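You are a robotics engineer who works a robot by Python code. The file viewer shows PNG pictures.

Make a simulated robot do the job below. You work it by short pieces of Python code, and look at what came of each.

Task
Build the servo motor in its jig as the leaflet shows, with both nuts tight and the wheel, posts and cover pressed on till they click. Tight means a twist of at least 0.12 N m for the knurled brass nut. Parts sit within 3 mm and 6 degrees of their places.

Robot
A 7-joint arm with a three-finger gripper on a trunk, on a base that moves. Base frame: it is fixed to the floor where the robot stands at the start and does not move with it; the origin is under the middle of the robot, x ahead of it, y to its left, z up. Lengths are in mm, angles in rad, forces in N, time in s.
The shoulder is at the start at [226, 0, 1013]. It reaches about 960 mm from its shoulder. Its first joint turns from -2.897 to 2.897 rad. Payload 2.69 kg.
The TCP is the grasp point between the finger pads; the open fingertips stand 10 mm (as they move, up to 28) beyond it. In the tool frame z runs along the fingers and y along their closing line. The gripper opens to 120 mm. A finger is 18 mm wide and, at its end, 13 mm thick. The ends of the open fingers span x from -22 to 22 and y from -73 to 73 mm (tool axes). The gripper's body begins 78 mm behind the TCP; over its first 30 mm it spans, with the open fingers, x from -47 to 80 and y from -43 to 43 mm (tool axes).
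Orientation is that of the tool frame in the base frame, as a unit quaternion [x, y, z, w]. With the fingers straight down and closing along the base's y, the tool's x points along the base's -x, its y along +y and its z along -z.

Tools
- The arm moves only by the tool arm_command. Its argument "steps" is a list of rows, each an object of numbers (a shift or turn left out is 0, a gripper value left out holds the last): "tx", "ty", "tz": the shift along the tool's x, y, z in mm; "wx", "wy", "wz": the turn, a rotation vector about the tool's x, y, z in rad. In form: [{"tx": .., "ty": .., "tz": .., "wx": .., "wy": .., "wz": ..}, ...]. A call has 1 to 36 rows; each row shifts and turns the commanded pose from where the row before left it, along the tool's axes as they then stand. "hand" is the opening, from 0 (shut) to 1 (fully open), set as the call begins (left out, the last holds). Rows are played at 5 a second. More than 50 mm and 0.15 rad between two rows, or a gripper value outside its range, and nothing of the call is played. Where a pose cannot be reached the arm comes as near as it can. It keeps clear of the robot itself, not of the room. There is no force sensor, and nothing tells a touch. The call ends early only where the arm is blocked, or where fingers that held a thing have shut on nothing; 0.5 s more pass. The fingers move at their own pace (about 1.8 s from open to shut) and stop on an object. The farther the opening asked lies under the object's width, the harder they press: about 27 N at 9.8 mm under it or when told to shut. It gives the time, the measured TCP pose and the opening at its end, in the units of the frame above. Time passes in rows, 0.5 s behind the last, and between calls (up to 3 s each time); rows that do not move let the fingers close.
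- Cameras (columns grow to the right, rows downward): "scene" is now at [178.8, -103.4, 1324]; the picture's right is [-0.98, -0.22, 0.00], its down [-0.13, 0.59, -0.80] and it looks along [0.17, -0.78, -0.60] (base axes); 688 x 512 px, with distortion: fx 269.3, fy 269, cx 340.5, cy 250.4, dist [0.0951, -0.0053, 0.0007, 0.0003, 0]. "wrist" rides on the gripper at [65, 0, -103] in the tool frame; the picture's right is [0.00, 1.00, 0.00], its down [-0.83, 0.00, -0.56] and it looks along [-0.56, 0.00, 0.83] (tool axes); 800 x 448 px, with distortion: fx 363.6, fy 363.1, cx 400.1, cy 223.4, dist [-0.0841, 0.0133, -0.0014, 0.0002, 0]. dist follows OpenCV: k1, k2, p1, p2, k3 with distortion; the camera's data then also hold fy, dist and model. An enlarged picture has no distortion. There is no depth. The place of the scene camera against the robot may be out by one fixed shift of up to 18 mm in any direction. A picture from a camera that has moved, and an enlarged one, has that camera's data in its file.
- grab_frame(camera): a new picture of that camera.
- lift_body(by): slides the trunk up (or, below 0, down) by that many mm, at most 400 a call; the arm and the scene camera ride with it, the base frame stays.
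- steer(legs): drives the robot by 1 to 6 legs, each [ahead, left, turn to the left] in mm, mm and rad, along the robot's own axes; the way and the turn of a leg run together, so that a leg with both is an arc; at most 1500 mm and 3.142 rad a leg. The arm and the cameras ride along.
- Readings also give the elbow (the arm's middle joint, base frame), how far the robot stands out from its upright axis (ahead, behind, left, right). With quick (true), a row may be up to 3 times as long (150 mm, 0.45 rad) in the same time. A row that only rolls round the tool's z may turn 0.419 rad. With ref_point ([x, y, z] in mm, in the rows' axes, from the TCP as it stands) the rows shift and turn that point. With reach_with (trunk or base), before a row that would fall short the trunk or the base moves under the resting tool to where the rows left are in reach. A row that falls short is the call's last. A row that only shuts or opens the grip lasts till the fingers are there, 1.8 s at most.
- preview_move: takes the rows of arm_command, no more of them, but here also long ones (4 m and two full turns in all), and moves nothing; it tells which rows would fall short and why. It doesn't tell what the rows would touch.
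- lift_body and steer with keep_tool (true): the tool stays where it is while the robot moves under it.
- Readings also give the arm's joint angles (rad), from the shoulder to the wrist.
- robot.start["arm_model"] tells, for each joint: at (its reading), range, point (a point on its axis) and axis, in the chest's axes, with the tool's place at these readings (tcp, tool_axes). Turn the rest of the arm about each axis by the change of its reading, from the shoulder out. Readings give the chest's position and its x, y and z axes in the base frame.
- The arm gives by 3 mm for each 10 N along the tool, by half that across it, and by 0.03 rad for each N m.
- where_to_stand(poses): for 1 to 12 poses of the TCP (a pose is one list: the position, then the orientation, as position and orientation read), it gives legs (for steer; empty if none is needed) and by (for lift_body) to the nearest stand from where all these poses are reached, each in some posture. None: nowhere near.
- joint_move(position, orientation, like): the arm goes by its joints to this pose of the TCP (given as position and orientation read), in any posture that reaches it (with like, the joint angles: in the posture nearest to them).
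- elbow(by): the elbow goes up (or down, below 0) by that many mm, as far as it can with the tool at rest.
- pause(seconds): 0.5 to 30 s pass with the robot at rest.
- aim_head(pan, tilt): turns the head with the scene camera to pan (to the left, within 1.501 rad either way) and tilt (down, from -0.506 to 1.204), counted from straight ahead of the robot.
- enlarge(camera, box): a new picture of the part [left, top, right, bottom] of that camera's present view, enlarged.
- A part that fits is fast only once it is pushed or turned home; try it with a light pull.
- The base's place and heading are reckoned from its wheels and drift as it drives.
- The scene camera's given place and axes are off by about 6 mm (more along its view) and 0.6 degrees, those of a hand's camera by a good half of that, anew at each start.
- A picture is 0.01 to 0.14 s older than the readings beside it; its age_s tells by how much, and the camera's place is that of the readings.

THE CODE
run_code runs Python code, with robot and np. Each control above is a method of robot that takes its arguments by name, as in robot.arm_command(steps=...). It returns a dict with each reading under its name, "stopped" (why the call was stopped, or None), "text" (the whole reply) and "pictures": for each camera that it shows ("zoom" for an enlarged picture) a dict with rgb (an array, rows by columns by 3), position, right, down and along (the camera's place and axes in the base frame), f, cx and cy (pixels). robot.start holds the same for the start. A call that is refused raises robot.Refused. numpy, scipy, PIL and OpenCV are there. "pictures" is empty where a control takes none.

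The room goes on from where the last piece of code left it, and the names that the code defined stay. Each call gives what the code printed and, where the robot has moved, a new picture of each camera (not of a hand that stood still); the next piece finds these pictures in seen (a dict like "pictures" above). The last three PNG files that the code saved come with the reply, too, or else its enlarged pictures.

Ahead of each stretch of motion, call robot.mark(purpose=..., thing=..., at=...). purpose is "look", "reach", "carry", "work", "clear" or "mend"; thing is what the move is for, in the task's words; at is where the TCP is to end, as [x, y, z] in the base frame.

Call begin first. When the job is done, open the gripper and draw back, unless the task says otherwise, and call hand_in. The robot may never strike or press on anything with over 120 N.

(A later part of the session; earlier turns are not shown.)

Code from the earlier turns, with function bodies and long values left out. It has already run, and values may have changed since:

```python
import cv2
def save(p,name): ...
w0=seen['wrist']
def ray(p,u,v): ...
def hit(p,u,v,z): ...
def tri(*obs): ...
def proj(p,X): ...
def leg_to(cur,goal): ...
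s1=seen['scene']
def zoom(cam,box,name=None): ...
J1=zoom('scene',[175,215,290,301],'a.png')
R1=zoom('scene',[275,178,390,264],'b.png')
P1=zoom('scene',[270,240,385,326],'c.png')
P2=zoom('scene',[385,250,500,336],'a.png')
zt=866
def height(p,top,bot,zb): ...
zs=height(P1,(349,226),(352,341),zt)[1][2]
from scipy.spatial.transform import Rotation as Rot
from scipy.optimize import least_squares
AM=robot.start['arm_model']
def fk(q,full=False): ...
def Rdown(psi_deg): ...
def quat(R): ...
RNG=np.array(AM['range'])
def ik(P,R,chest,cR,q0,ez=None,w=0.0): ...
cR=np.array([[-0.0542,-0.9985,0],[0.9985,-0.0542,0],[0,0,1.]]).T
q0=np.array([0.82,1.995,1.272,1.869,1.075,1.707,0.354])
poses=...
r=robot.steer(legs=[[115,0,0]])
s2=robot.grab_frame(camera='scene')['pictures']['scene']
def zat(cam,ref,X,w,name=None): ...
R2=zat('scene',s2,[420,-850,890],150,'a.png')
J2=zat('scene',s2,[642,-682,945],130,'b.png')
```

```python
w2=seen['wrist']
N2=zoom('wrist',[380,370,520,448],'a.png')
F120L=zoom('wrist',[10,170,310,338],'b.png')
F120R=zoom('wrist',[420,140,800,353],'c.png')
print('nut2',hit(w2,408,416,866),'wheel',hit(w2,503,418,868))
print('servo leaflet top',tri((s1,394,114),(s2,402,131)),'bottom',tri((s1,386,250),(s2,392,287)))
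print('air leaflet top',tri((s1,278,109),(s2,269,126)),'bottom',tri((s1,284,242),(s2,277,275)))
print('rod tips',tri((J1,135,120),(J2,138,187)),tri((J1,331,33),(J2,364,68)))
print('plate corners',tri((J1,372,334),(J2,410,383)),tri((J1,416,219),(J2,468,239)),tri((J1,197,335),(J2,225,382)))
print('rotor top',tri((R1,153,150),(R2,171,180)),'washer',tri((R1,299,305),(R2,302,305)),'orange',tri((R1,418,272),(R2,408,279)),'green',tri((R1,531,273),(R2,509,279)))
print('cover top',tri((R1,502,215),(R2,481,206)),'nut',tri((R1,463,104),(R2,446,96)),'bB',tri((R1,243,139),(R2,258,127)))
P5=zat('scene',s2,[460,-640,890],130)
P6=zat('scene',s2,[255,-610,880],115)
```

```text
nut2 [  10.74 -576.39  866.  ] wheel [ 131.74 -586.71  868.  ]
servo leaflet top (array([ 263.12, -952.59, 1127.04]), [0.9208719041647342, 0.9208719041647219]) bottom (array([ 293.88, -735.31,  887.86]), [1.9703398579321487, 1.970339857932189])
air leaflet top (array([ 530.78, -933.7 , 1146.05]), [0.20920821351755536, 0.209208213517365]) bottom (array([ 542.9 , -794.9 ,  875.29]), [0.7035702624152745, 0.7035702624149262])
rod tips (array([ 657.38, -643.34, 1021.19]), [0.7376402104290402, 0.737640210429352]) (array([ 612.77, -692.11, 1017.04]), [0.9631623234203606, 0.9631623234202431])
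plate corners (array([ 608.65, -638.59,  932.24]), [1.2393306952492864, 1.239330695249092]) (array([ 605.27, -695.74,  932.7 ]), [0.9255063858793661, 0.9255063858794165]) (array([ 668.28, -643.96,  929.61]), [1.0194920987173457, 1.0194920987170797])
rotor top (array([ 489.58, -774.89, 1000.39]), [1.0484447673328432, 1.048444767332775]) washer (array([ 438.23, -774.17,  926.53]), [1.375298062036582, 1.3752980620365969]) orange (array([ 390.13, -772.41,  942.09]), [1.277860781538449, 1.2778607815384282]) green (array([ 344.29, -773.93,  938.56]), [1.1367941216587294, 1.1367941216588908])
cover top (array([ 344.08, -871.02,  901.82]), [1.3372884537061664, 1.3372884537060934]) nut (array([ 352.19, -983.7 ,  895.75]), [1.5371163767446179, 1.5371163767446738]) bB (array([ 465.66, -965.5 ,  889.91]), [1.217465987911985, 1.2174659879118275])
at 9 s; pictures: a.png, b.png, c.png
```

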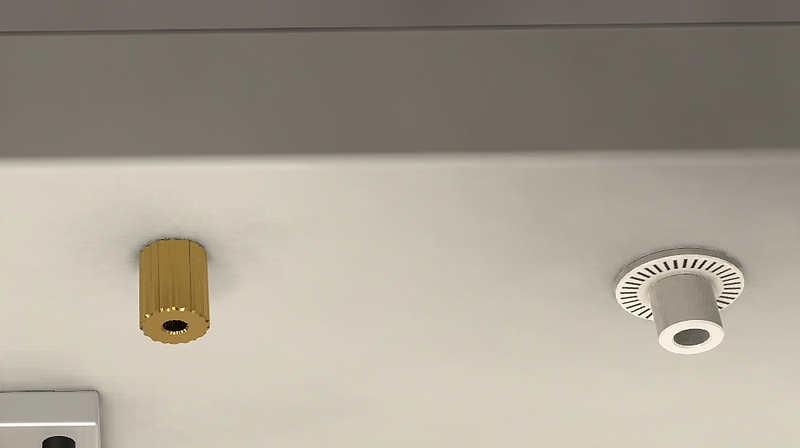

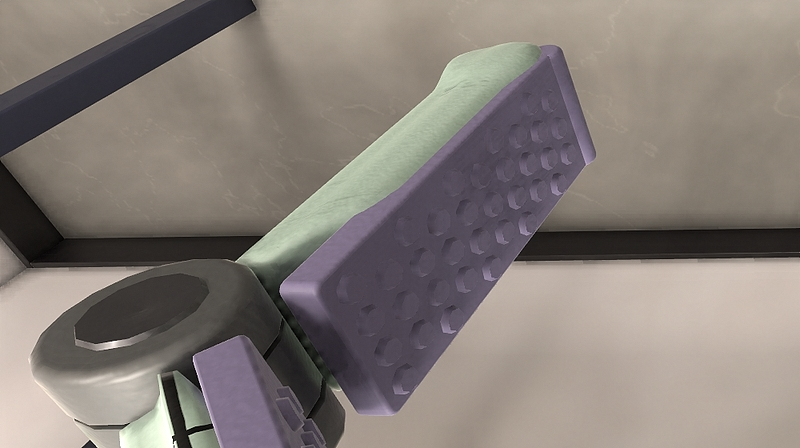

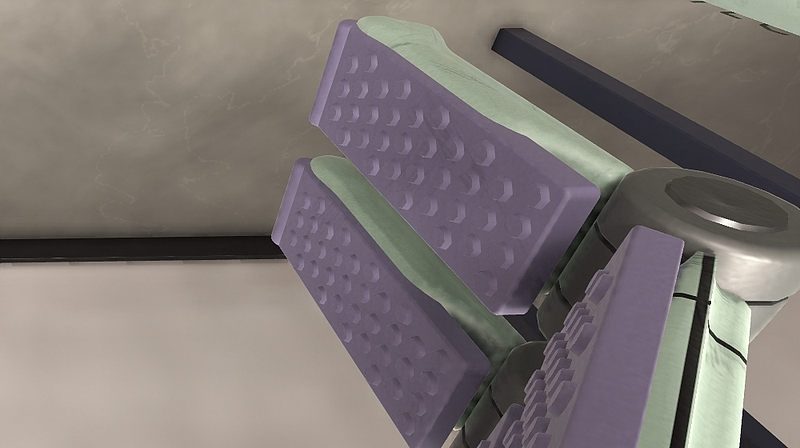

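```python
from scipy.interpolate import CubicSpline, PchipInterpolator
last=r
ST={'last':r,'P':np.array(r['position'],float),'R':Rot.from_quat(r['orientation']).as_matrix()}
LOG=[]
def psi_of(R): return np.degrees(np.arctan2(R[1,0],R[0,0]))
ST['psi']=psi_of(ST['R'])
def rows_from(poses,P=None,R=None):
    P=ST['P'].copy() if P is None else P; R=ST['R'].copy() if R is None else R; rows=[]
    for p,o in poses:
        t=R.T@(p-P); w=Rot.from_matrix(R.T@o).as_rotvec()
        rows.append(dict(tx=float(t[0]),ty=float(t[1]),tz=float(t[2]),wx=float(w[0]),wy=float(w[1]),wz=float(w[2]))); P,R=p,o
    return rows
TILT=np.zeros(3)
def plan(wps,v=40,w=0.13,tilt=None):
    # wps: list of [x,y,z,psi]; smooth path from the commanded pose
    W=np.array([[*ST['P'],ST['psi']]]+[list(a) for a in wps],float)
    d=np.maximum(np.maximum(np.linalg.norm(np.diff(W[:,:3],axis=0),axis=1)/v,np.abs(np.radians(np.diff(W[:,3])))/w),1e-6)
    s=np.r_[0,np.cumsum(d)]; f=PchipInterpolator(s,W)
    ss=np.linspace(0,s[-1],2000); Q=f(ss)
    dd=np.maximum(np.maximum(np.linalg.norm(np.diff(Q[:,:3],axis=0),axis=1)/v,np.abs(np.radians(np.diff(Q[:,3])))/w),1e-12)
    c=np.r_[0,np.cumsum(dd)]; L=c[-1]
    n=int(np.ceil(L+0.9)) if L>1 else 1
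    wt=np.ones(n)
    if n>=3: wt[0]=0.6; wt[-1]=0.5
    u=np.cumsum(wt)/wt.sum()
    T0=Rot.from_matrix(ST['R']@Rdown(ST['psi']).T).as_rotvec(); T1=TILT if tilt is None else np.array(tilt)
    out=[]
    for a in u:
        q=f(np.interp(a*L,c,ss)); out.append((q[:3],Rot.from_rotvec(T0+(T1-T0)*a).as_matrix()@Rdown(q[3])))
    return out,W[-1,3]
def report(r):
    Pm=np.array(r['position']); Rm=Rot.from_quat(r['orientation']).as_matrix()
    e=Rot.from_matrix(Rm@ST['R'].T).as_rotvec()*1000
    print('t',r['clock'],'cmd',ST['P'],round(ST['psi'],2),'| meas-cmd',Pm-ST['P'],'mrad',e,'| grip',r['grip_width'],'stopped',r['stopped'])
    print('   q',r['joint angles'],'elbow',r['elbow'],'chest',r['chest position'])
    extra=[l for l in r['text'].split('\n') if l.split(':')[0] not in ('clock','position','orientation','grip_width','joint angles','elbow','trunk travel left (down, up)','robot x, y, heading','stands out','chest position','chest axes','head pan, tilt')]
    if extra: print('   ',extra)
def play(poses,psi,hand=None,wait=0):
    rows=rows_from(poses)+[{} for _ in range(wait)]
    rows=[(x if x else dict(tx=0.0)) for x in rows]
    kw={} if hand is None else {'hand':float(hand)}
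    r=robot.arm_command(steps=rows,**kw)
    if poses: ST['P'],ST['R']=poses[-1]; ST['psi']=psi
    ST['last']=r; LOG.append((ST['P'].copy(),ST['R'].copy(),{k:v for k,v in r.items() if k!='pictures'})); report(r); return r
def go(*wps,hand=None,v=40,w=0.13,wait=0,tilt=None):
    poses,psi=plan(wps,v,w,tilt); return play(poses,psi,hand,wait)
def grip(mm): return play([],ST['psi'],hand=mm/120,wait=1)
def prev(*wps,v=40):
    poses,psi=plan(wps,v); r=robot.preview_move(steps=rows_from(poses)); print(len(poses),r['text'])
prev([40,-420,1040,120],[190,-600,1045,155],[380,-655,1030,190])
prev([40,-420,1040,120],[190,-600,1045,155],[380,-655,1030,190],[516,-645,960,228],[516,-645,900,228],[640,-678,1050,228],[640,-678,950,228])
# finger geometry in the tool frame, nominal camera
def toolcam(p):
    q=dict(p); q['position']=np.array([65,0,-103.]); a=np.arctan2(0.5556,0.8314)+0.002
    q['right']=np.array([0,1.,0]); q['down']=np.array([-np.cos(a),0,-np.sin(a)]); q['along']=np.array([-np.sin(a),0,np.cos(a)]); return q
def hity(p,u,v,y):
    o,d=ray(p,u,v); return o+d*(y-o[1])/d[1]
for uv in [(558,47),(596,157),(398,413),(318,297)]: print('L',hity(toolcam(F120L),*uv,-60))
for uv in [(342,21),(309,121),(497,314),(567,189),(298,159),(272,240)]: print('R',hity(toolcam(F120R),*uv,60))
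```

```text
18 every row is in reach
33 every row is in reach
L [ 12.86 -60.    -2.75]
L [ -5.11 -60.    -2.43]
L [ -3.27 -60.   -48.85]
L [ 12.94 -60.   -49.5 ]
R [24.83 60.   -0.  ]
R [ 6.63 60.    0.16]
R [  9.17  60.   -48.2 ]
R [ 25.94  60.   -47.63]
R [-0.93 60.   -0.25]
R [-19.5   60.    -0.37]
at 9 s; pictures: scene, wrist
```

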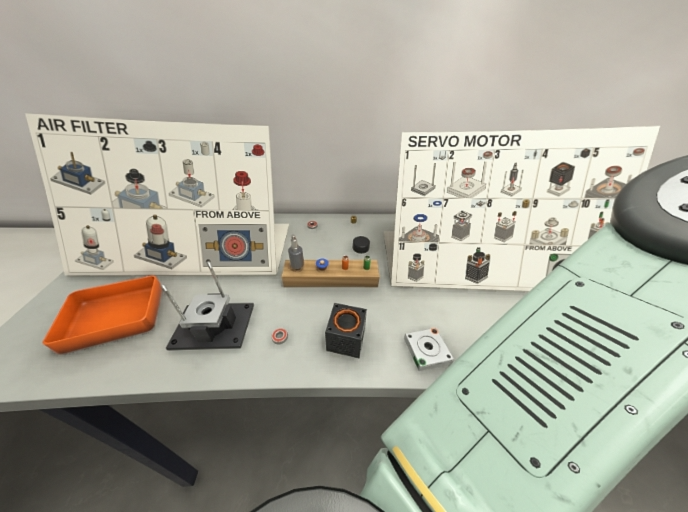

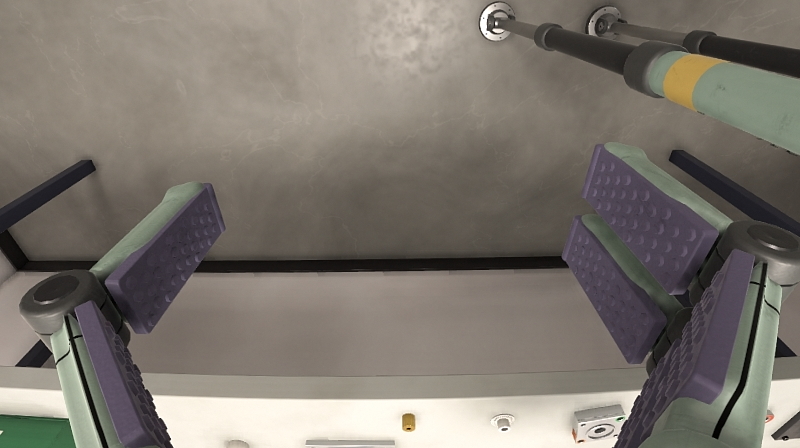

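```python
robot.mark(purpose="reach", thing="first bearing", at=[516,-645,897])
r=go([40,-420,1035,120],[190,-595,1040,155],[390,-645,1020,192],v=45)
VIEWS={}
def view(name):
    w=robot.grab_frame(camera='wrist')['pictures']['wrist']; r=ST['last']
    VIEWS[name]=dict(w=w,P=np.array(r['position']),R=Rot.from_quat(r['orientation']).as_matrix(),Pc=ST['P'].copy(),Rc=ST['R'].copy(),g=r['grip_width'],q=r['joint angles'],chest=r['chest position'],z={}); return VIEWS[name]
V=view('v1')
with np.printoptions(precision=5): print({k:v for k,v in V['w'].items() if k!='rgb'}, r['orientation'])
```

```text
t 12.8 cmd [ 390. -645. 1020.] 192.0 | meas-cmd [ 1.6  0.3 -0.8] mrad [ 0.21 -1.99  3.04] | grip 120.0 stopped None
   q [-1.166, 1.909, 0.981, 2.185, 0.939, 1.812, 0.106] elbow [711.5, -509.2, 1147.9] chest [430.3, -236.5, 1012.5]
    ["joints allow a turn about the tool's z of: [2.967, -0.698]"]
{'position': array([ 328.3, -658.8, 1121.8]), 'right': array([-0.2141,  0.9768,  0.0007]), 'down': array([0.8114, 0.1774, 0.5571]), 'along': array([ 0.544 ,  0.1198, -0.8305]), 'f': 363.6, 'cx': 400.1, 'cy': 223.4, 'fy': 363.1, 'dist': array([-0.0841,  0.0133, -0.0014,  0.0002,  0.    ]), 'model': 'radial', 'age_s': 0.051} [-0.106, 0.994, 0.0, 0.001]
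at 13 s; pictures: scene, wrist
```

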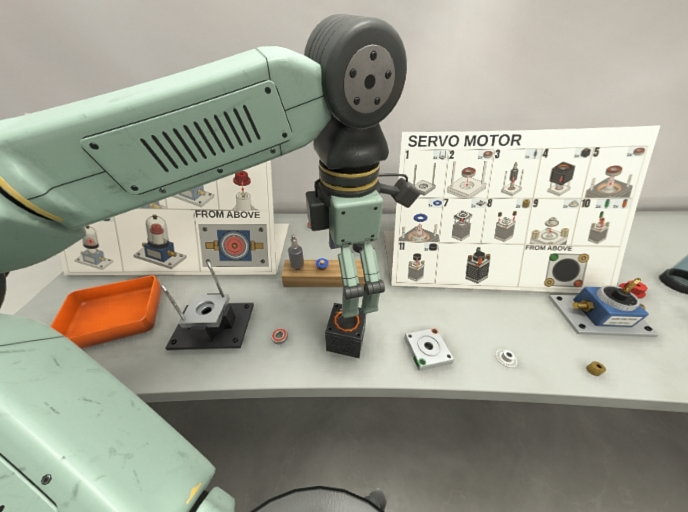

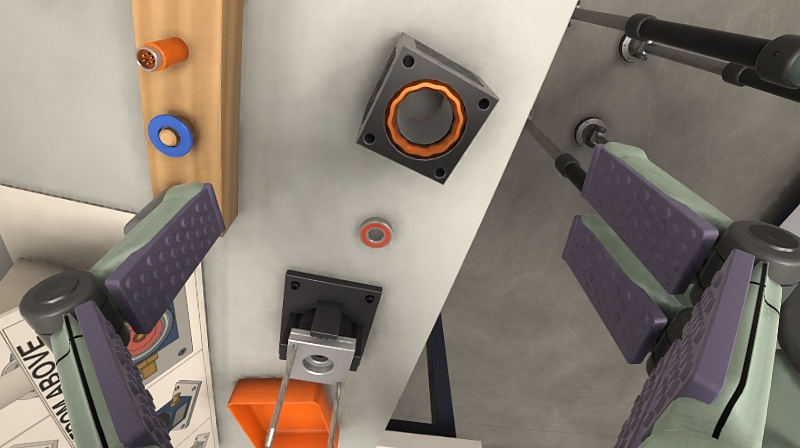

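```python
def zw(V,key,u,v,w=134,name=None):
    h=w*448/800; u=min(max(u,w/2),800-w/2); v=min(max(v,h/2),448-h/2)
    z=zoom('wrist',[u-w/2,v-h/2,u+w/2,v+h/2],name); V['z'][key]=z; return z
def zs(V,key,u,v,w=115,name=None):
    h=w*512/688; u=min(max(u,w/2),688-w/2); v=min(max(v,h/2),512-h/2)
    z=zoom('scene',[u-w/2,v-h/2,u+w/2,v+h/2],name); V['z']['s_'+key]=z; return z
zw(V,'bA',376,233,134,'a.png')
zw(V,'jig',326,355,134,'b.png')
zw(V,'jigbase',332,300,134)
zw(V,'stator',428,108,290,'c.png')
zw(V,'washer',170,135); zw(V,'orange',160,55)
zs(V,'hand',358,300); zs(V,'nut2',570,360); zs(V,'cap',430,348)
V['s']=seen['scene']
```

```text
at 13 s; pictures: a.png, b.png, c.png
```

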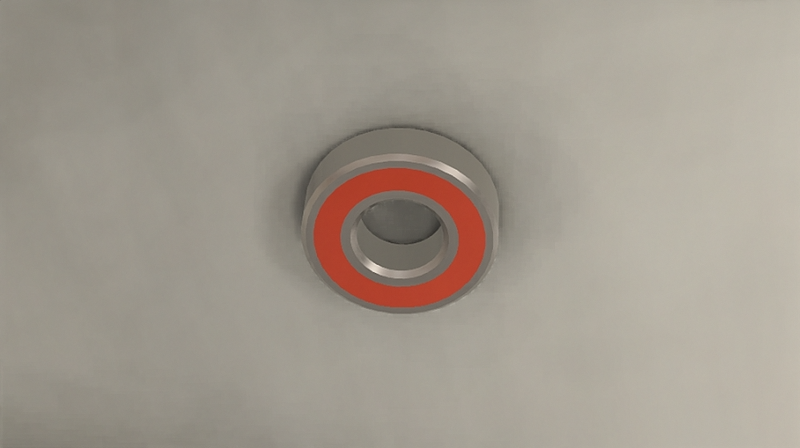

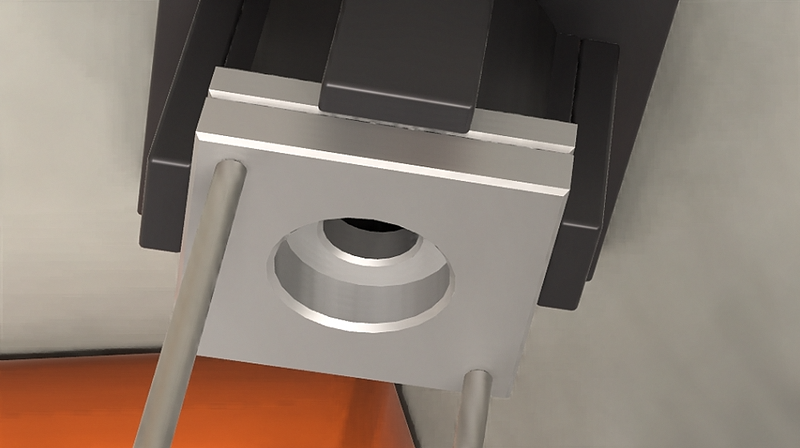

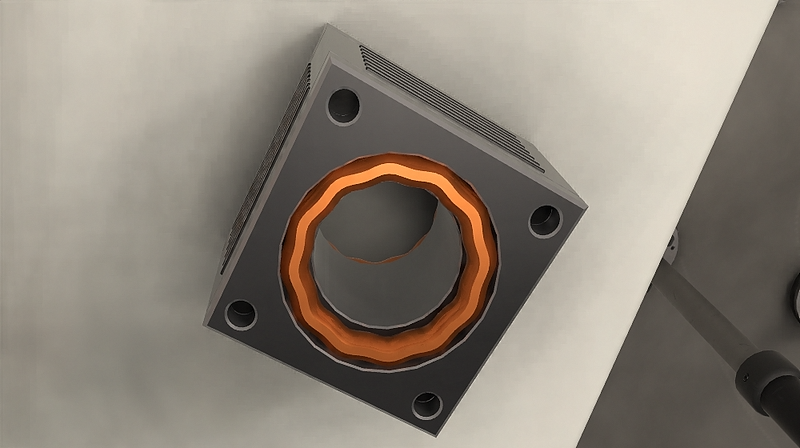

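```python
print(tri((V['z']['bA'],400,237),(s2,280,334)))
r=go([470,-645,1000,212],[512,-645,955,226],hand=44/120,v=35)
V=view('v2')
```

```text
(array([ 513.65, -643.1 ,  873.01]), [5.791177460529029, 5.791177460528796])
t 14.3 cmd [ 512. -645.  955.] 226.0 | meas-cmd [1.5 0.  0.5] mrad [ 3.4  -2.9   2.73] | grip 44.3 stopped None
   q [-1.557, 1.854, 1.136, 2.276, 1.072, 1.703, -0.101] elbow [762.8, -393.3, 1125.9] chest [429.5, -237.2, 1011.6]
    ["joints allow a turn about the tool's z of: [3.142, -0.524]"]
at 14 s; pictures: scene, wrist
```

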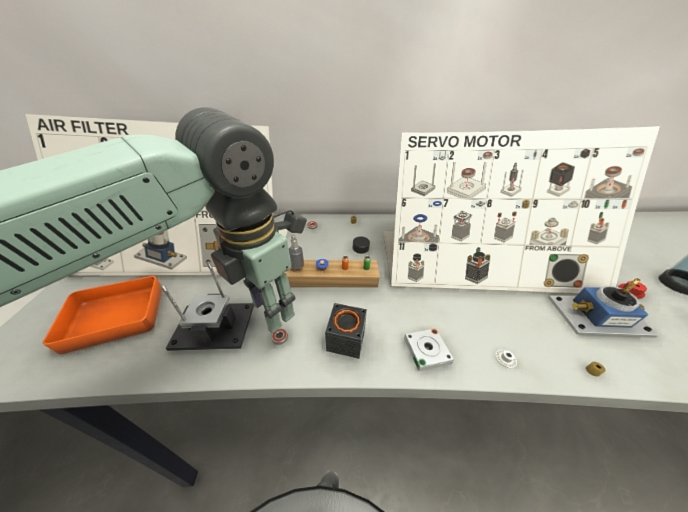

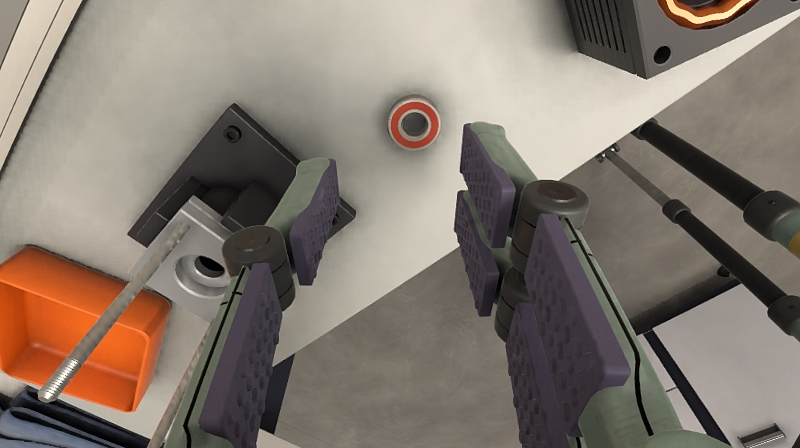

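```python
V['s']=seen['scene']
zw(V,'bA',414,123,134)
zw(V,'fing',400,200,330,'a.png')
zw(V,'jig',185,255,230,'b.png')
zw(V,'jigbase',235,135,134)
zw(V,'rod',70,385,134)
zw(V,'stator',680,45,160)
zs(V,'hand',272,310,115,'c.png')
```

```text
at 14 s; pictures: a.png, b.png, c.png
```

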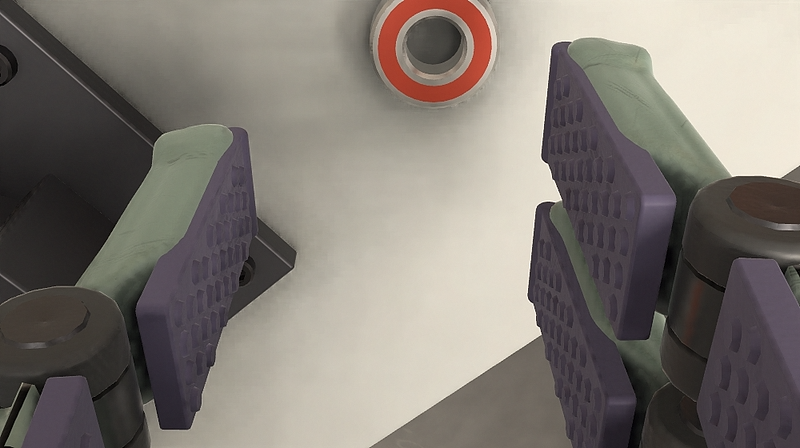

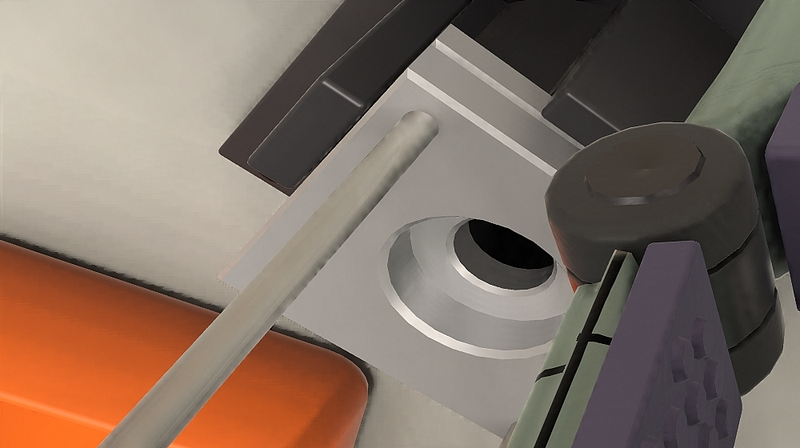

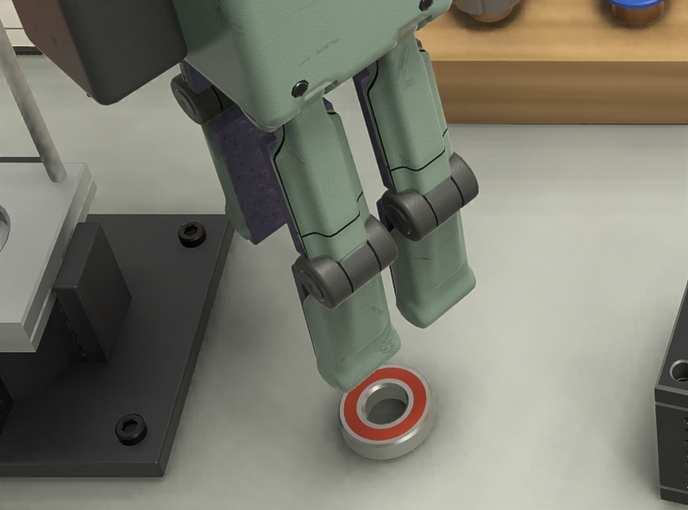

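```python
from scipy import ndimage as ndi
def camR(p):
    M=np.stack([p['right'],p['down'],p['along']],1).astype(float); U,_,Vt=np.linalg.svd(M); return U@Vt
for k,Vw in VIEWS.items():
    w=Vw['w']; print(k,'cam in meas tool',Vw['R'].T@(w['position']-Vw['P']),'in cmd tool',Vw['Rc'].T@(w['position']-Vw['Pc']))
    N=camR(toolcam(w)); print('   rot',Rot.from_matrix(Vw['R'].T@camR(w)@N.T).as_rotvec()*1000,Rot.from_matrix(Vw['Rc'].T@camR(w)@N.T).as_rotvec()*1000, [z['position'] for z in Vw['z'].values()][:3])
def nrm(p,uv):
    uv=np.atleast_2d(np.array(uv,float)); f=p['f']; fy=p.get('fy',f)
    if p.get('dist') is not None:
        K=np.array([[f,0,p['cx']],[0,fy,p['cy']],[0,0,1]])
        q=cv2.undistortPointsIter(uv[:,None,:],K,np.array(p['dist'],float),None,None,(cv2.TERM_CRITERIA_COUNT|cv2.TERM_CRITERIA_EPS,100,1e-9))[:,0]
    else: q=(uv-[p['cx'],p['cy']])/[f,fy]
    return np.c_[q,np.ones(len(q))]
def samp(img,pts):
    if img.ndim==2: return ndi.map_coordinates(img,[pts[...,1],pts[...,0]],order=1,mode='nearest')[...,None]
    return np.stack([ndi.map_coordinates(img[...,c],[pts[...,1],pts[...,0]],order=1,mode='nearest') for c in range(img.shape[2])],-1)
def snap(img,pts,nr,rng=4,sign=0):
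    t=np.arange(-rng-1,rng+1.01,0.25); S=samp(img,pts[:,None,:]+t[None,:,None]*nr[:,None,:])
    G=ndi.gaussian_filter1d(S,3,axis=1,order=1)*4
    g=np.linalg.norm(G,axis=2) if sign==0 else sign*G.mean(2)
    g[:,:4]=0; g[:,-4:]=0; i=np.clip(g.argmax(1),1,len(t)-2); a=np.arange(len(pts))
    den=g[a,i-1]-2*g[a,i]+g[a,i+1]; o=np.where(np.abs(den)>1e-9,0.5*(g[a,i-1]-g[a,i+1])/np.where(np.abs(den)>1e-9,den,1),0)
    return pts+(t[i]+0.25*np.clip(o,-1,1))[:,None]*nr, g[a,i]
def ell_pts(e,n=72):
    (cx,cy),(A,B),an=e; t=np.linspace(0,2*np.pi,n,endpoint=False); c,s=np.cos(np.radians(an)),np.sin(np.radians(an)); M=np.array([[c,-s],[s,c]])
    p=np.c_[A/2*np.cos(t),B/2*np.sin(t)]@M.T+[cx,cy]; nr=np.c_[B*np.cos(t),A*np.sin(t)]@M.T; return p,nr/np.linalg.norm(nr,axis=1)[:,None]
def redimg(p):
    a=p['rgb'].astype(float); return a[...,0]-0.5*(a[...,1]+a[...,2])
def red_ring(p):
    I=redimg(p); m=(I>0.55*np.percentile(I,99.7)).astype(np.uint8)
    cs,h=cv2.findContours(m,cv2.RETR_CCOMP,cv2.CHAIN_APPROX_NONE); cs=sorted(cs,key=cv2.contourArea)[::-1][:2]; out=[]
    for c,sg in zip(cs,(-1,1)):
        pt,nr=ell_pts(cv2.fitEllipse(c),36); q,g=snap(I,pt,nr,3,sg); out.append(q[g>0.5*np.median(g)])
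    return out
def overlay(p,sets,name,scale=1):
    im=cv2.resize(p['rgb'].copy(),None,fx=scale,fy=scale,interpolation=cv2.INTER_CUBIC); cols=[(0,255,0),(255,0,255),(0,255,255),(255,255,0),(255,0,0),(0,0,255)]
    for i,s in enumerate(sets):
        for u,v in np.atleast_2d(s):
            if abs(u)<5000 and abs(v)<5000: cv2.circle(im,(int(round((u+.5)*scale-.5)),int(round((v+.5)*scale-.5))),1,cols[i%6],-1)
    if name: save(im,name)
    return im
def mosaic(ims,name,cols=2):
    ims=[i['rgb'] if isinstance(i,dict) else i for i in ims]; H=max(i.shape[0] for i in ims); W=max(i.shape[1] for i in ims); rows=-(-len(ims)//cols)
    M=np.zeros((rows*H,cols*W,3),np.uint8)
    for k,i in enumerate(ims): M[(k//cols)*H:(k//cols)*H+i.shape[0],(k%cols)*W:(k%cols)*W+i.shape[1]]=i
    save(M,name)
v1,v2=VIEWS['v1'],VIEWS['v2']
save(v1['z']['jigbase'],'a.png'); save(v2['z']['jigbase'],'b.png'); save(v2['z']['stator'],'c.png')
for vv in (v1,v2): print([cv2.fitEllipse(q.astype(np.float32)) for q in red_ring(vv['z']['bA'])])
F=toolcam(v2['z']['fing'])
for uv in [(247,130),(256,240),(192,428),(164,305)]: print('L',hity(F,*uv,-22.15))
for uv in [(552,45),(542,159),(618,338),(641,200),(536,205),(528,298)]: print('R',hity(F,*uv,22.15))
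```

```text
v1 cam in meas tool [  64.65   -0.46 -102.73] in cmd tool [  63.22   -0.67 -101.8 ]
   rot [-0.91  2.29 -3.27] [-0.7   0.3  -6.31] [array([ 328.3, -658.8, 1121.8]), array([ 328.3, -658.8, 1121.8]), array([ 328.3, -658.8, 1121.8])]
v2 cam in meas tool [  64.22    2.25 -101.49] in cmd tool [  63.63    0.97 -101.7 ]
   rot [ 1.39  0.78 -4.41] [ 1.12 -3.68 -7.14] [array([ 467.1, -690.1, 1056.7]), array([ 467.1, -690.1, 1056.7]), array([ 467.1, -690.1, 1056.7])]
[((399.0372619628906, 237.27928161621094), (139.7389678955078, 172.37005615234375), 94.51250457763672), ((399.1202392578125, 238.143310546875), (96.20468139648438, 118.52862548828125), 94.58475494384766)]
[((401.3511962890625, 237.8275604248047), (269.61822509765625, 277.80841064453125), 63.915771484375), ((401.4065856933594, 240.4232635498047), (185.93844604492188, 191.55511474609375), 63.889278411865234)]
L [ 13.86 -22.15  12.27]
L [ -3.35 -22.15  10.05]
L [  1.05 -22.15 -35.82]
L [ 18.2  -22.15 -37.36]
R [23.62 22.15 20.41]
R [ 5.91 22.15 19.18]
R [ 11.41  22.15 -33.62]
R [ 27.08  22.15 -33.17]
R [-2.94 22.15 20.4 ]
R [-20.59  22.15  19.14]
at 14 s; pictures: a.png, b.png, c.png
```

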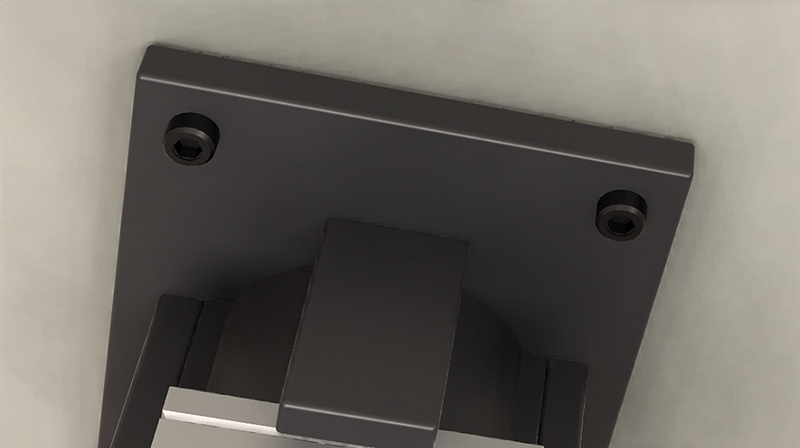

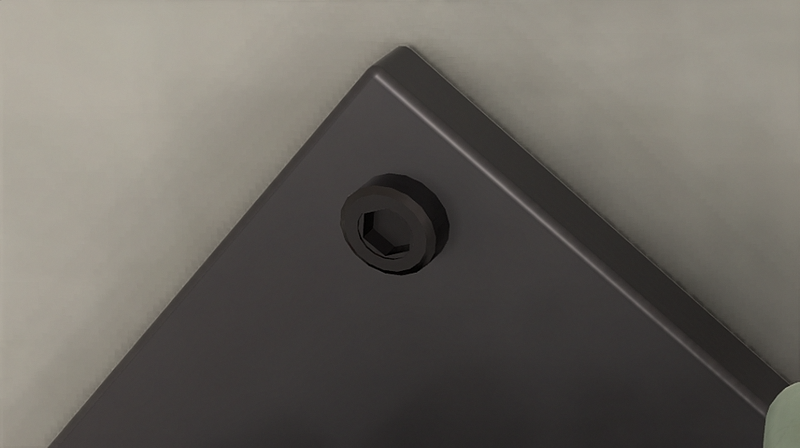

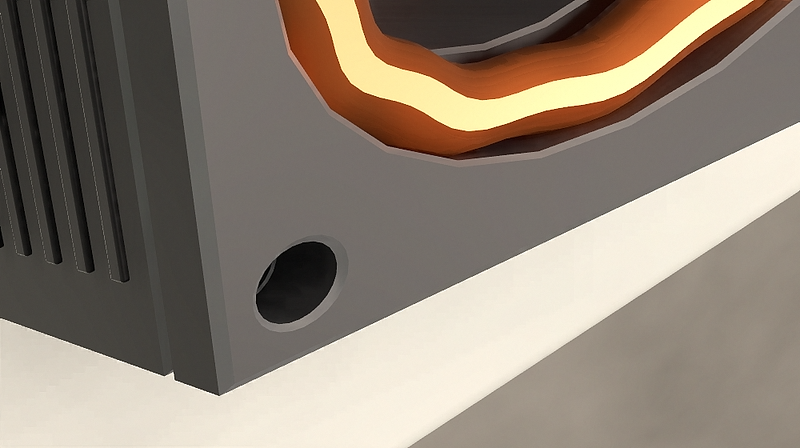

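```python
C0=np.array([65,0,-103.]); N0=camR(toolcam(w0))
def rv(w): return cv2.Rodrigues(np.array(w,float)/1000)[0]
class BA:
    def __init__(s): s.x={}; s.pr={}; s.obs={}
    def par(s,n,v,sig=None,keep=True):
        v=np.atleast_1d(np.array(v,float))
        if not(keep and n in s.x): s.x[n]=v.copy()
        if sig is not None: s.pr[n]=(v.copy(),np.ones_like(v)*np.array(sig,float))
    def add(s,n,deps,f): s.obs[n]=(deps,f)
    def solve(s,free=None,it=12,quiet=False):
        free=[n for n in (free or s.x) if n in s.x]; idx={}; k=0
        for n in free: idx[n]=slice(k,k+len(s.x[n])); k+=len(s.x[n])
        for _ in range(it):
            H=np.eye(k)*1e-8; g=np.zeros(k)
            for n in free:
                if n in s.pr:
                    m,sg=s.pr[n]; i=np.arange(k)[idx[n]]; H[i,i]+=1/sg**2; g[i]+=(s.x[n]-m)/sg**2
            for on,(deps,f) in s.obs.items():
                d=[n for n in dict.fromkeys(deps) if n in idx]
                if not d: continue
                r0=np.ravel(f(s.x)); J=[]; I=[]
                for n in d:
                    for j in range(len(s.x[n])):
                        s.x[n][j]+=1e-3; J.append((np.ravel(f(s.x))-r0)/1e-3); s.x[n][j]-=1e-3; I.append(idx[n].start+j)
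                J=np.array(J).T; w=1/np.maximum(1,np.abs(r0)/2.0); I=np.array(I)
                H[np.ix_(I,I)]+=J.T@(J*w[:,None]); g[I]+=J.T@(r0*w)
            dx=-np.linalg.solve(H,g)
            for n in free: s.x[n]+=dx[idx[n]]
            if np.abs(dx).max()<2e-3: break
        s.C=np.linalg.inv(H); s.idx=idx; s.sd={n:np.sqrt(np.diag(s.C)[idx[n]]) for n in free}
    def show(s,*names):
        for n in names: print(n,s.x[n],'+-',s.sd.get(n))
    def res(s,pat=''):
        print({n:round(float(np.sqrt(np.mean(np.ravel(f(s.x))**2))),2) for n,(d,f) in s.obs.items() if pat in n})
    def unc(s,f):
        r0=np.atleast_1d(f(s.x)).copy(); J=np.zeros((len(r0),len(s.C)))
        for n,sl in s.idx.items():
            for j in range(len(s.x[n])):
                s.x[n][j]+=1e-3; J[:,sl.start+j]=(np.atleast_1d(f(s.x))-r0)/1e-3; s.x[n][j]-=1e-3
        return r0,np.sqrt(np.diag(J@s.C@J.T))
B=BA()
B.par('cam',np.zeros(6),[4,4,8,7,7,7]); B.par('camrd',np.zeros(6),[2,2,2,6,6,6]); B.par('cmdoff',np.zeros(6),[1.5,1.5,1.5,4,4,4]); B.par('fs',[0],[3])
def tpose(x,k):
    Vw=VIEWS[k]; d=x['p_'+k]; return Vw['Pc']+d[:3], rv(d[3:])@Vw['Rc']
def ctool(x): return C0+N0@x['cam'][:3], N0@rv(x['cam'][3:])
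def cpose(x,k):
    c,Nn=ctool(x)
    if k is None: return c,Nn
    P,R=tpose(x,k); return P+R@c,R@Nn
def logR(M): return cv2.Rodrigues(M)[0].ravel()*1000 if np.trace(M)<2.999 else 500*np.array([M[2,1]-M[1,2],M[0,2]-M[2,0],M[1,0]-M[0,1]])
SIG=dict(cmd=np.array([.7,.7,.7,3,3,3]),tcp=np.array([.8,.8,.8,2,2,2]),cam=np.array([.8,.8,.8,2,2,2]))
def addview(k,contact=False):
    Vw=VIEWS[k]; B.par('p_'+k,np.zeros(6)); Cr=camR(Vw['w']); Cp=np.array(Vw['w']['position'])
    def f(x):
        P,R=tpose(x,k); o=x['camrd']
        return np.r_[(x['p_'+k]-x['cmdoff'])/SIG['cmd']/(20 if contact else 1), np.r_[P-Vw['P'],logR(R@Vw['R'].T)]/SIG['tcp'], np.r_[P+R@(C0+o[:3])-Cp,logR(R@rv(o[3:])@N0@Cr.T)]/SIG['cam']]
    B.add('pose_'+k,['p_'+k,'cmdoff','camrd'],f)
def vdeps(k): return ['cam','fs']+([] if k is None else ['p_'+k])
def rays(x,k,n):
    o,R=cpose(x,k); s=1+x['fs'][0]/1000; return o,(n*[1/s,1/s,1])@R.T
def pcam(p,k,x=None):
    x=x or B.x; o,R=cpose(x,k); q=dict(p); s=1+x['fs'][0]/1000
    q.update(position=o,right=R[:,0],down=R[:,1],along=R[:,2],f=p['f']*s,fy=p.get('fy',p['f'])*s); return q
def obs_pt(name,k,p,uv,fn,deps,sig=1.5):
    n=nrm(p,uv); F=p['f']
    def f(x):
        o,R=cpose(x,k); c=(np.atleast_2d(fn(x))-o)@R; return (c[:,:2]/c[:,2:]*(1+x['fs'][0]/1000)-n[:,:2])*F/sig
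    B.add(name,vdeps(k)+list(deps),f)
def circ_res(o,d,c,ax,r):
    t=((c-o)@ax)/(d@ax); X=o+d*t[:,None]; e=X-c; rr=np.linalg.norm(e,axis=1); e=e/rr[:,None]
    tg=np.cross(ax,e); m=np.cross(tg,d); m/=np.linalg.norm(m,axis=1)[:,None]
    return (rr-r)*np.abs((m*e).sum(1))/np.abs(t)
UP=np.array([0,0,1.])
def obs_circ(name,k,p,uv,fn,deps,sig=0.5):
    n=nrm(p,uv); F=p['f']; sg=sig*np.sqrt(max(1,len(n)/8))
    def f(x):
        o,d=rays(x,k,n); c,ax,r=fn(x); return circ_res(o,d,c,ax,r)*F/sg
    B.add(name,vdeps(k)+list(deps),f)
def obs_line(name,k,p,uv,fn,deps,sig=0.6):
    # fn -> (point, direction, radius); radius>0: silhouette of a cylinder
    n=nrm(p,uv); F=p['f']; sg=sig*np.sqrt(max(1,len(n)/3))
    def f(x):
        o,d=rays(x,k,n); c,ax,r=fn(x); m=np.cross(d,ax); mm=np.linalg.norm(m,axis=1); m=m/mm[:,None]; e=m@(c-o)
        t=np.abs((np.cross(c-o,ax)*m).sum(1))/mm
        return ((np.abs(e)-r) if r>0 else e)/t*F/sg
    B.add(name,vdeps(k)+list(deps),f)
def free_pt(nm,obs,sig=1.5):
    if nm not in B.x: B.par(nm,tri(*[(pcam(p,k),*uv) for k,p,uv in obs])[0])
    for k,p,uv in obs: obs_pt(nm+'@'+k,k,p,uv,lambda x:x[nm],[nm],sig)
addview('v1'); addview('v2')
B.par('bA',[514,-643,875]); B.par('bring',[12.2,8.4])
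def obs_bearing(nm,k,p):
    for i,q in enumerate(red_ring(p)): obs_circ(f'{nm}{i}@{k}',k,p,q,lambda x,i=i:(x[nm],UP,x['bring'][i]),[nm,'bring'],0.4)
obs_bearing('bA','v1',v1['z']['bA']); obs_bearing('bA','v2',v2['z']['bA'])
free_pt('scr1',[('v1',v1['z']['jigbase'],(188.5,146.5)),('v2',v2['z']['jigbase'],(385,231))],2)
free_pt('jc1',[('v1',v1['z']['jigbase'],(139,76)),('v2',v2['z']['jigbase'],(375,73))],3)
free_pt('sth',[('v1',v1['z']['stator'],(427,405)),('v2',v2['z']['stator'],(299.5,283))],1.5)
free_pt('pc1',[('v1',v1['z']['jig'],(216,66)),('v2',v2['z']['jig'],(451,24))],1.5)
free_pt('pc2',[('v1',v1['z']['jig'],(196,131)),('v2',v2['z']['jig'],(407,68))],1.5)
# fingers
B.par('fa',[8.5],[1]); B.par('fy',[0],[0.7]); B.par('zf120',[10],[8]); B.par('zf44',[26],[10])
def obs_fing(tag,p,g,zf,uvs,sig=2.5):
    use=[i for i,u in enumerate(uvs) if u is not None]
    def fn(x):
        a=x['fa'][0]; y=g/2+x['fy'][0]; z=x[zf][0]
        return np.array([[a,-y,z],[-a,-y,z],[13+a,y,z],[13-a,y,z],[-13+a,y,z],[-13-a,y,z]])[use]
    obs_pt('fing'+tag,None,p,[uvs[i] for i in use],fn,['fa','fy',zf],sig)
obs_fing('120L',F120L,120,'zf120',[(557,47),(596,157),None,None,None,None])
obs_fing('120R',F120R,120,'zf120',[None,None,(341,22),(309,121),(298,159),(272,240)])
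obs_fing('44',v2['z']['fing'],44.3,'zf44',[(247,131),(257,240),(552,46),(542,159),(536,206),(528,298)])
B.solve(); B.show('cam','fs','camrd','cmdoff','bA','bring','fa','fy','zf120','zf44','scr1','jc1','sth','pc1','pc2','p_v1','p_v2'); B.res()
print(ctool(B.x)[0])
save(v2['z']['bA'],'a.png')
```

```text
cam [ 0.25 -0.4   7.03  5.37  3.21  3.41] +- [0.49 2.37 3.57 2.96 3.31 2.21]
fs [0.45] +- [2.82]
camrd [-0.71  0.72  0.82  0.38  0.95 -3.59] +- [0.72 0.73 0.73 1.83 1.83 1.84]
cmdoff [ 1.05  0.11 -0.17  1.49 -1.68  2.29] +- [0.65 0.65 0.66 2.12 2.12 2.13]
bA [ 506.5  -639.6   871.18] +- [0.75 0.64 4.41]
bring [12.16  8.38] +- [0.06 0.05]
fa [9.01] +- [0.13]
fy [0.16] +- [0.25]
zf120 [5.37] +- [4.24]
zf44 [22.62] +- [4.27]
scr1 [ 577.14 -702.87  873.64] +- [1.41 0.81 4.65]
jc1 [ 566.91 -711.61  870.35] +- [1.51 0.86 4.78]
sth [ 417.02 -614.29  923.22] +- [0.62 0.63 4.36]
pc1 [ 598.34 -697.48  903.1 ] +- [1.8  0.79 4.63]
pc2 [ 598.87 -697.57  915.19] +- [1.88 0.77 4.62]
p_v1 [ 1.33 -0.   -0.45  1.23 -0.96  2.39] +- [0.59 0.54 0.57 1.52 1.51 1.43]
p_v2 [ 1.    0.24  0.07  2.58 -3.34  3.46] +- [0.58 0.55 0.57 1.52 1.55 1.46]
{'pose_v1': 0.39, 'pose_v2': 0.45, 'bA0@v1': 0.14, 'bA1@v1': 0.11, 'bA0@v2': 0.09, 'bA1@v2': 0.07, 'scr1@v1': 0.51, 'scr1@v2': 0.27, 'jc1@v1': 0.04, 'jc1@v2': 0.02, 'sth@v1': 0.31, 'sth@v2': 0.11, 'pc1@v1': 0.04, 'pc1@v2': 0.03, 'pc2@v1': 0.1, 'pc2@v2': 0.09, 'fing120L': 0.43, 'fing120R': 0.36, 'fing44': 0.71}
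[ 61.42   0.25 -96.94]
at 14 s; pictures: a.png
```

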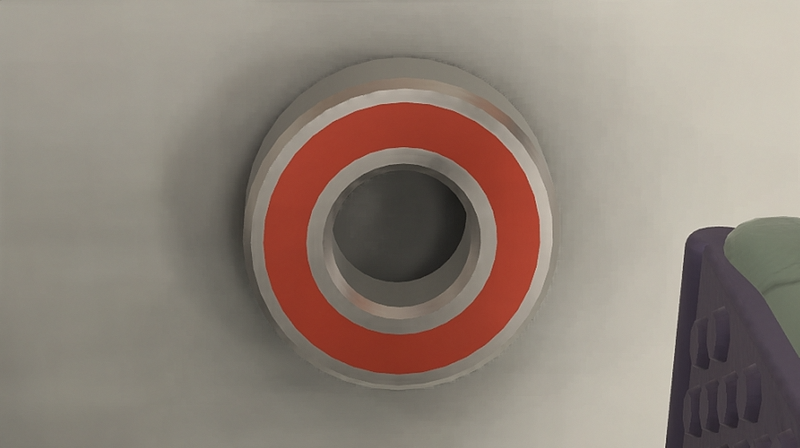

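```python
B.add('gauge',['cam'],lambda x:np.array([(ctool(x)[0][2]+96)/0.02]))
B.solve()
def basis(ax):
    ax=np.array(ax,float); a=np.array([1,0,0.])-ax*ax[0]; a/=np.linalg.norm(a); return a,np.cross(ax,a)
def circ3(c,r,a0=0,a1=360,n=60,ax=UP):
    t=np.radians(np.linspace(a0,a1,n,endpoint=(a1-a0<360))); a,b=basis(ax); return np.array(c)+r*(np.outer(np.cos(t),a)+np.outer(np.sin(t),b))
def snap_circ(p,k,c,r,a0=0,a1=360,n=36,rng=3,sign=0,ax=UP,img=None,th=0.4):
    q=pcam(p,k); P0=proj(q,circ3(c,r,a0,a1,n,ax)); P1=proj(q,circ3(c,r,a0+.1,a1+.1,n,ax)); P2=proj(q,circ3(c,r+.1,a0,a1,n,ax))
    t=P1-P0; nr=np.c_[-t[:,1],t[:,0]]; nr/=np.linalg.norm(nr,axis=1)[:,None]; nr*=np.sign(((P2-P0)*nr).sum(1))[:,None]
    H,W=p['rgb'].shape[:2]; ok=(P0[:,0]>4)&(P0[:,0]<W-5)&(P0[:,1]>4)&(P0[:,1]<H-5)
    s,g=snap(p['rgb'].astype(float) if img is None else img,P0[ok],nr[ok],rng,sign); return s[g>th*np.median(g)]
def snap_seg(p,a,b,n=12,rng=3,sign=0):
    a=np.array(a,float); b=np.array(b,float); P0=a+np.linspace(0,1,n)[:,None]*(b-a); t=(b-a)/np.linalg.norm(b-a)
    s,g=snap(p['rgb'].astype(float),P0,np.tile([-t[1],t[0]],(n,1)),rng,sign); return s[g>0.4*np.median(g)]
def H(p,k,uv,z): return hit(pcam(p,k),uv[0],uv[1],z)
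def rz(p,k,uv,c,r):
    # heights at which the pixel's ray meets the vertical cylinder (c,r)
    o,d=ray(pcam(p,k),*uv); e=o[:2]-np.array(c[:2]); A=d[:2]@d[:2]; b=e@d[:2]; D=b*b-A*(e@e-r*r)
    return [round(float(o[2]+d[2]*t),2) for t in ((-b-np.sqrt(max(D,0)))/A,(-b+np.sqrt(max(D,0)))/A)]
def rad(p,k,uv,c):
    o,d=ray(pcam(p,k),*uv); m=np.cross(d,UP); m/=np.linalg.norm(m); return round(float(m@(np.r_[c[:2],0]-o)),2)
bA=B.x['bA']; B.show('bA','zf44','pc2')
p=v2['z']['bA']; print('radius',rad(p,'v2',(243,230),bA),rad(p,'v2',(559,228),bA),'bore',rad(p,'v2',(333,240),bA))
p=v1['z']['bA']; print('radius',rad(p,'v1',(301.5,230),bA),rad(p,'v1',(499,220),bA),'bottom',rz(p,'v1',(403,127.5),bA,14),'chamfer',rz(p,'v1',(403,154),bA,14),'bore bottom',rz(p,'v1',(402,244),bA,6.2))
zp=B.x['pc2'][2]+0.9
p=v1['z']['jig']; pts=np.array([H(p,'v1',uv,zp) for uv in [(266,265),(455,283),(368,333),(355,217),(300,316),(425,322)]]); print(pts)
def fitc(P):
    A=np.c_[2*P[:,:2],np.ones(len(P))]; s=np.linalg.lstsq(A,(P[:,:2]**2).sum(1),rcond=None)[0]; return s[:2],np.sqrt(s[2]+s[:2]@s[:2])
cj,rj=fitc(pts); print(cj,rj,zp)
print([H(p,'v1',uv,zp) for uv in [(197,141),(565,197),(510,397)]])
print('wall r',rad(p,'v1',(274,262),cj),rad(p,'v1',(450,278),cj),'chamfer low',rz(p,'v1',(362,323),cj,14.3),'floor',rz(p,'v1',(368,286),cj,14.3))
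ims=[]
for k in ('v1','v2'):
    p=VIEWS[k]['z']['jig']; q=pcam(p,k)
    ims.append(overlay(p,[proj(q,circ3([*cj,zp],rj)),proj(q,circ3([*cj,zp-1],14.3)),proj(q,circ3([*cj,zp-8],14.3))],None))
mosaic(ims,'a.png',1)
```

```text
bA [ 506.51 -639.6   870.24] +- [0.75 0.64 1.19]
zf44 [23.55] +- [0.89]
pc2 [ 598.88 -697.56  914.25] +- [1.88 0.77 1.83]
radius -13.97 13.42 bore -6.01
radius -13.78 14.08 bottom [862.84, 819.35] chamfer [869.61, 827.23] bore bottom [879.98, 862.86]
[[ 629.14 -684.93  915.15]
 [ 627.75 -654.43  915.15]
 [ 644.36 -667.15  915.15]
 [ 613.81 -671.85  915.15]
 [ 641.88 -678.6   915.15]
 [ 639.37 -658.14  915.15]]
[ 629.17 -669.68] 15.402574842163258 915.1465473703217
[array([ 600.06, -697.11,  915.15]), array([ 602.11, -639.92,  915.15]), array([ 658.01, -641.59,  915.15])]
wall r -14.06 14.33 chamfer low [932.38, 914.08] floor [926.1, 907.13]
at 14 s; pictures: a.png
```

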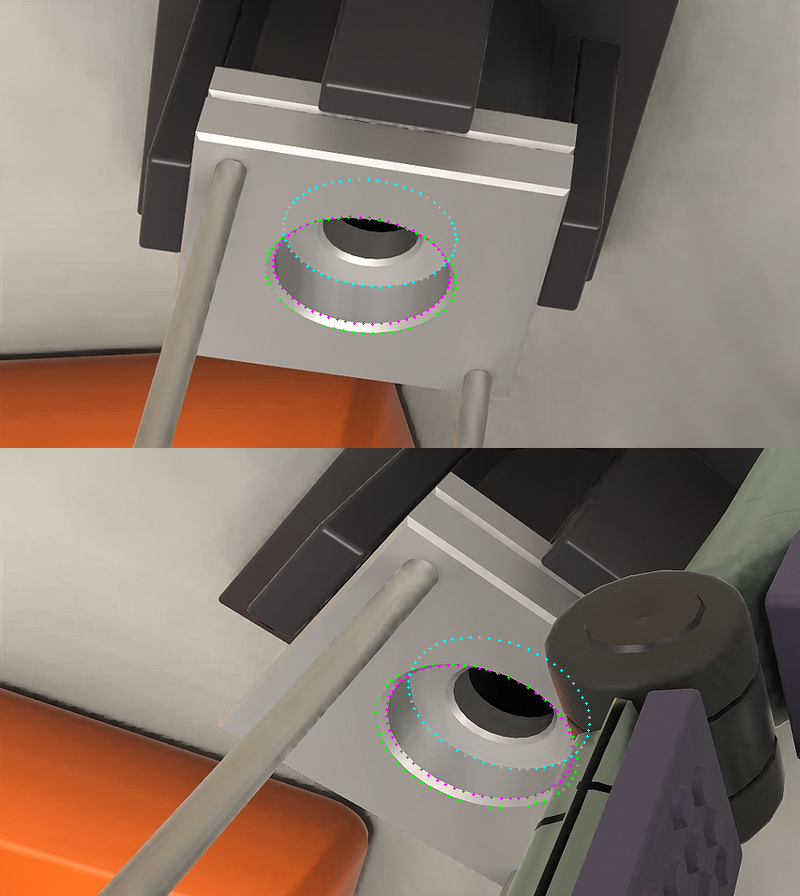

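```python
robot.mark(purpose="reach", thing="first bearing", at=[506.5,-639.6,890])
off=B.x['cmdoff'][:3].copy()
T=np.array([506.5,-639.6,890.0])-off
r=go([T[0]+0.5,T[1]-0.5,T[2]+25,223.5],[*T,223],v=22,wait=1)
V=view('v3'); v3=V
zw(V,'fing',400,185,240,'a.png'); zw(V,'bA',400,178,150); zs(V,'hand',278,330,115,'b.png')
```

```text
t 15.5 cmd [ 505.45 -639.71  890.17] 223.0 | meas-cmd [1.35 2.61 0.83] mrad [ 2.93 -7.44  3.09] | grip 44.3 stopped None
   q [-1.553, 1.782, 1.276, 2.382, 1.213, 1.62, -0.103] elbow [770.2, -395.6, 1101.7] chest [429.6, -237.2, 1011.6]
    ["joints allow a turn about the tool's z of: [3.142, -1.047]"]
at 15 s; pictures: scene, wrist, a.png, b.png
```

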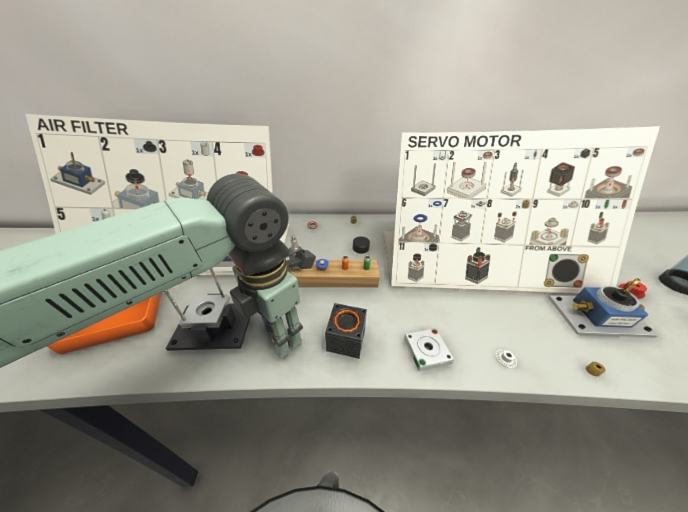

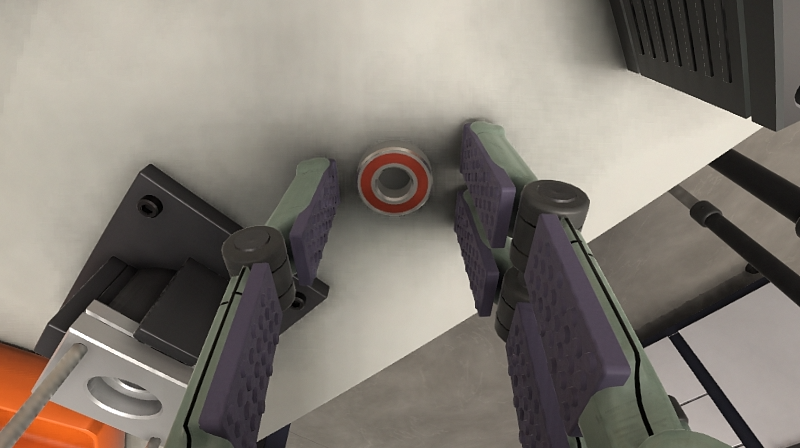

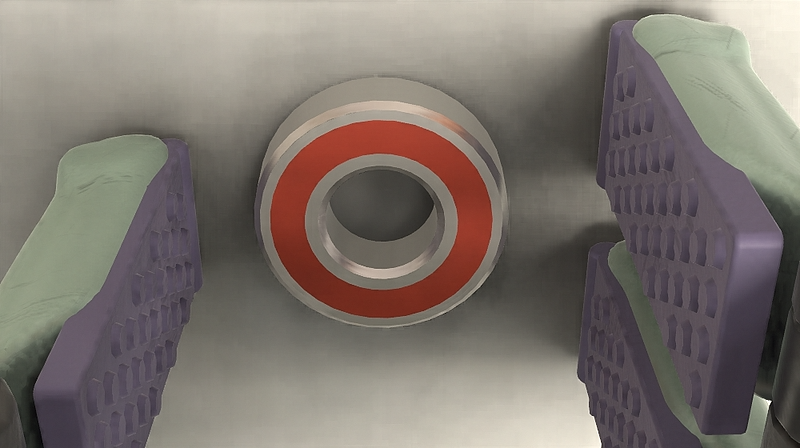

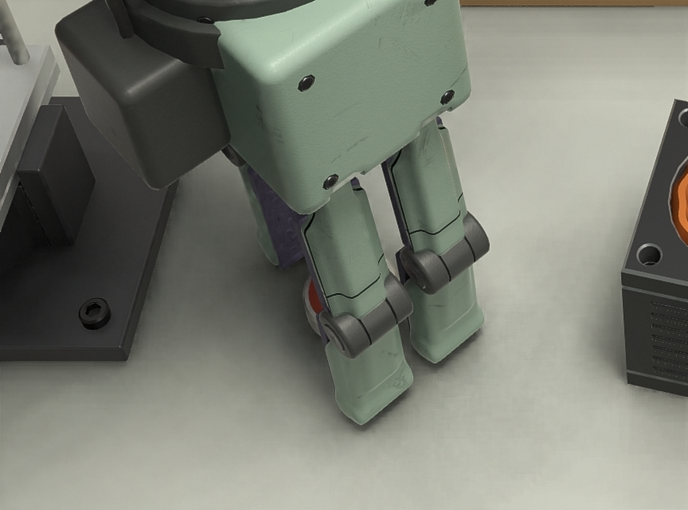

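```python
zw(V,'jigbase',150,195,134); zw(V,'jig',115,365,290)
addview('v3'); obs_bearing('bA','v3',v3['z']['bA'])
B.solve(); B.show('cam','cmdoff','bA','bring','zf44','p_v1','p_v2','p_v3'); B.res('v3')
def intool(k,X,x=None):
    P,R=tpose(x or B.x,k); return R.T@(np.array(X)-P)
print(B.unc(lambda x:intool('v3',x['bA'],x)-[0,0,x['zf44'][0]]))
mosaic([overlay(v3['z']['jigbase'],[proj(pcam(v3['z']['jigbase'],'v3'),[B.x['scr1'],B.x['jc1']])],None),overlay(v3['z']['jig'],[proj(pcam(v3['z']['jig'],'v3'),[B.x['pc1'],B.x['pc2']]),proj(pcam(v3['z']['jig'],'v3'),circ3([*cj,zp],rj))],None)],'a.png',1)
```

```text
cam [ 0.27 -1.    7.76  4.85  3.1   3.26] +- [0.39 0.37 0.25 2.24 2.57 2.12]
cmdoff [ 1.09  0.79  0.12  1.93 -3.16  2.54] +- [0.55 0.56 0.56 1.82 1.82 1.83]
bA [ 507.04 -639.25  869.65] +- [0.59 0.51 0.81]
bring [12.2   8.41] +- [0.05 0.04]
zf44 [23.59] +- [0.86]
p_v1 [ 1.29  0.3  -0.42  1.22 -1.13  2.33] +- [0.52 0.49 0.52 1.42 1.4  1.33]
p_v2 [ 1.34  0.45  0.01  2.41 -4.02  3.35] +- [0.46 0.45 0.47 1.42 1.45 1.36]
p_v3 [ 0.88  1.78  0.79  3.23 -6.11  3.35] +- [0.46 0.46 0.49 1.44 1.44 1.51]
{'pose_v3': 0.62, 'bA0@v3': 0.1, 'bA1@v3': 0.1}
(array([ 0.53, -1.41, -2.28]), array([0.41, 0.12, 0.9 ]))
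at 15 s; pictures: a.png
```

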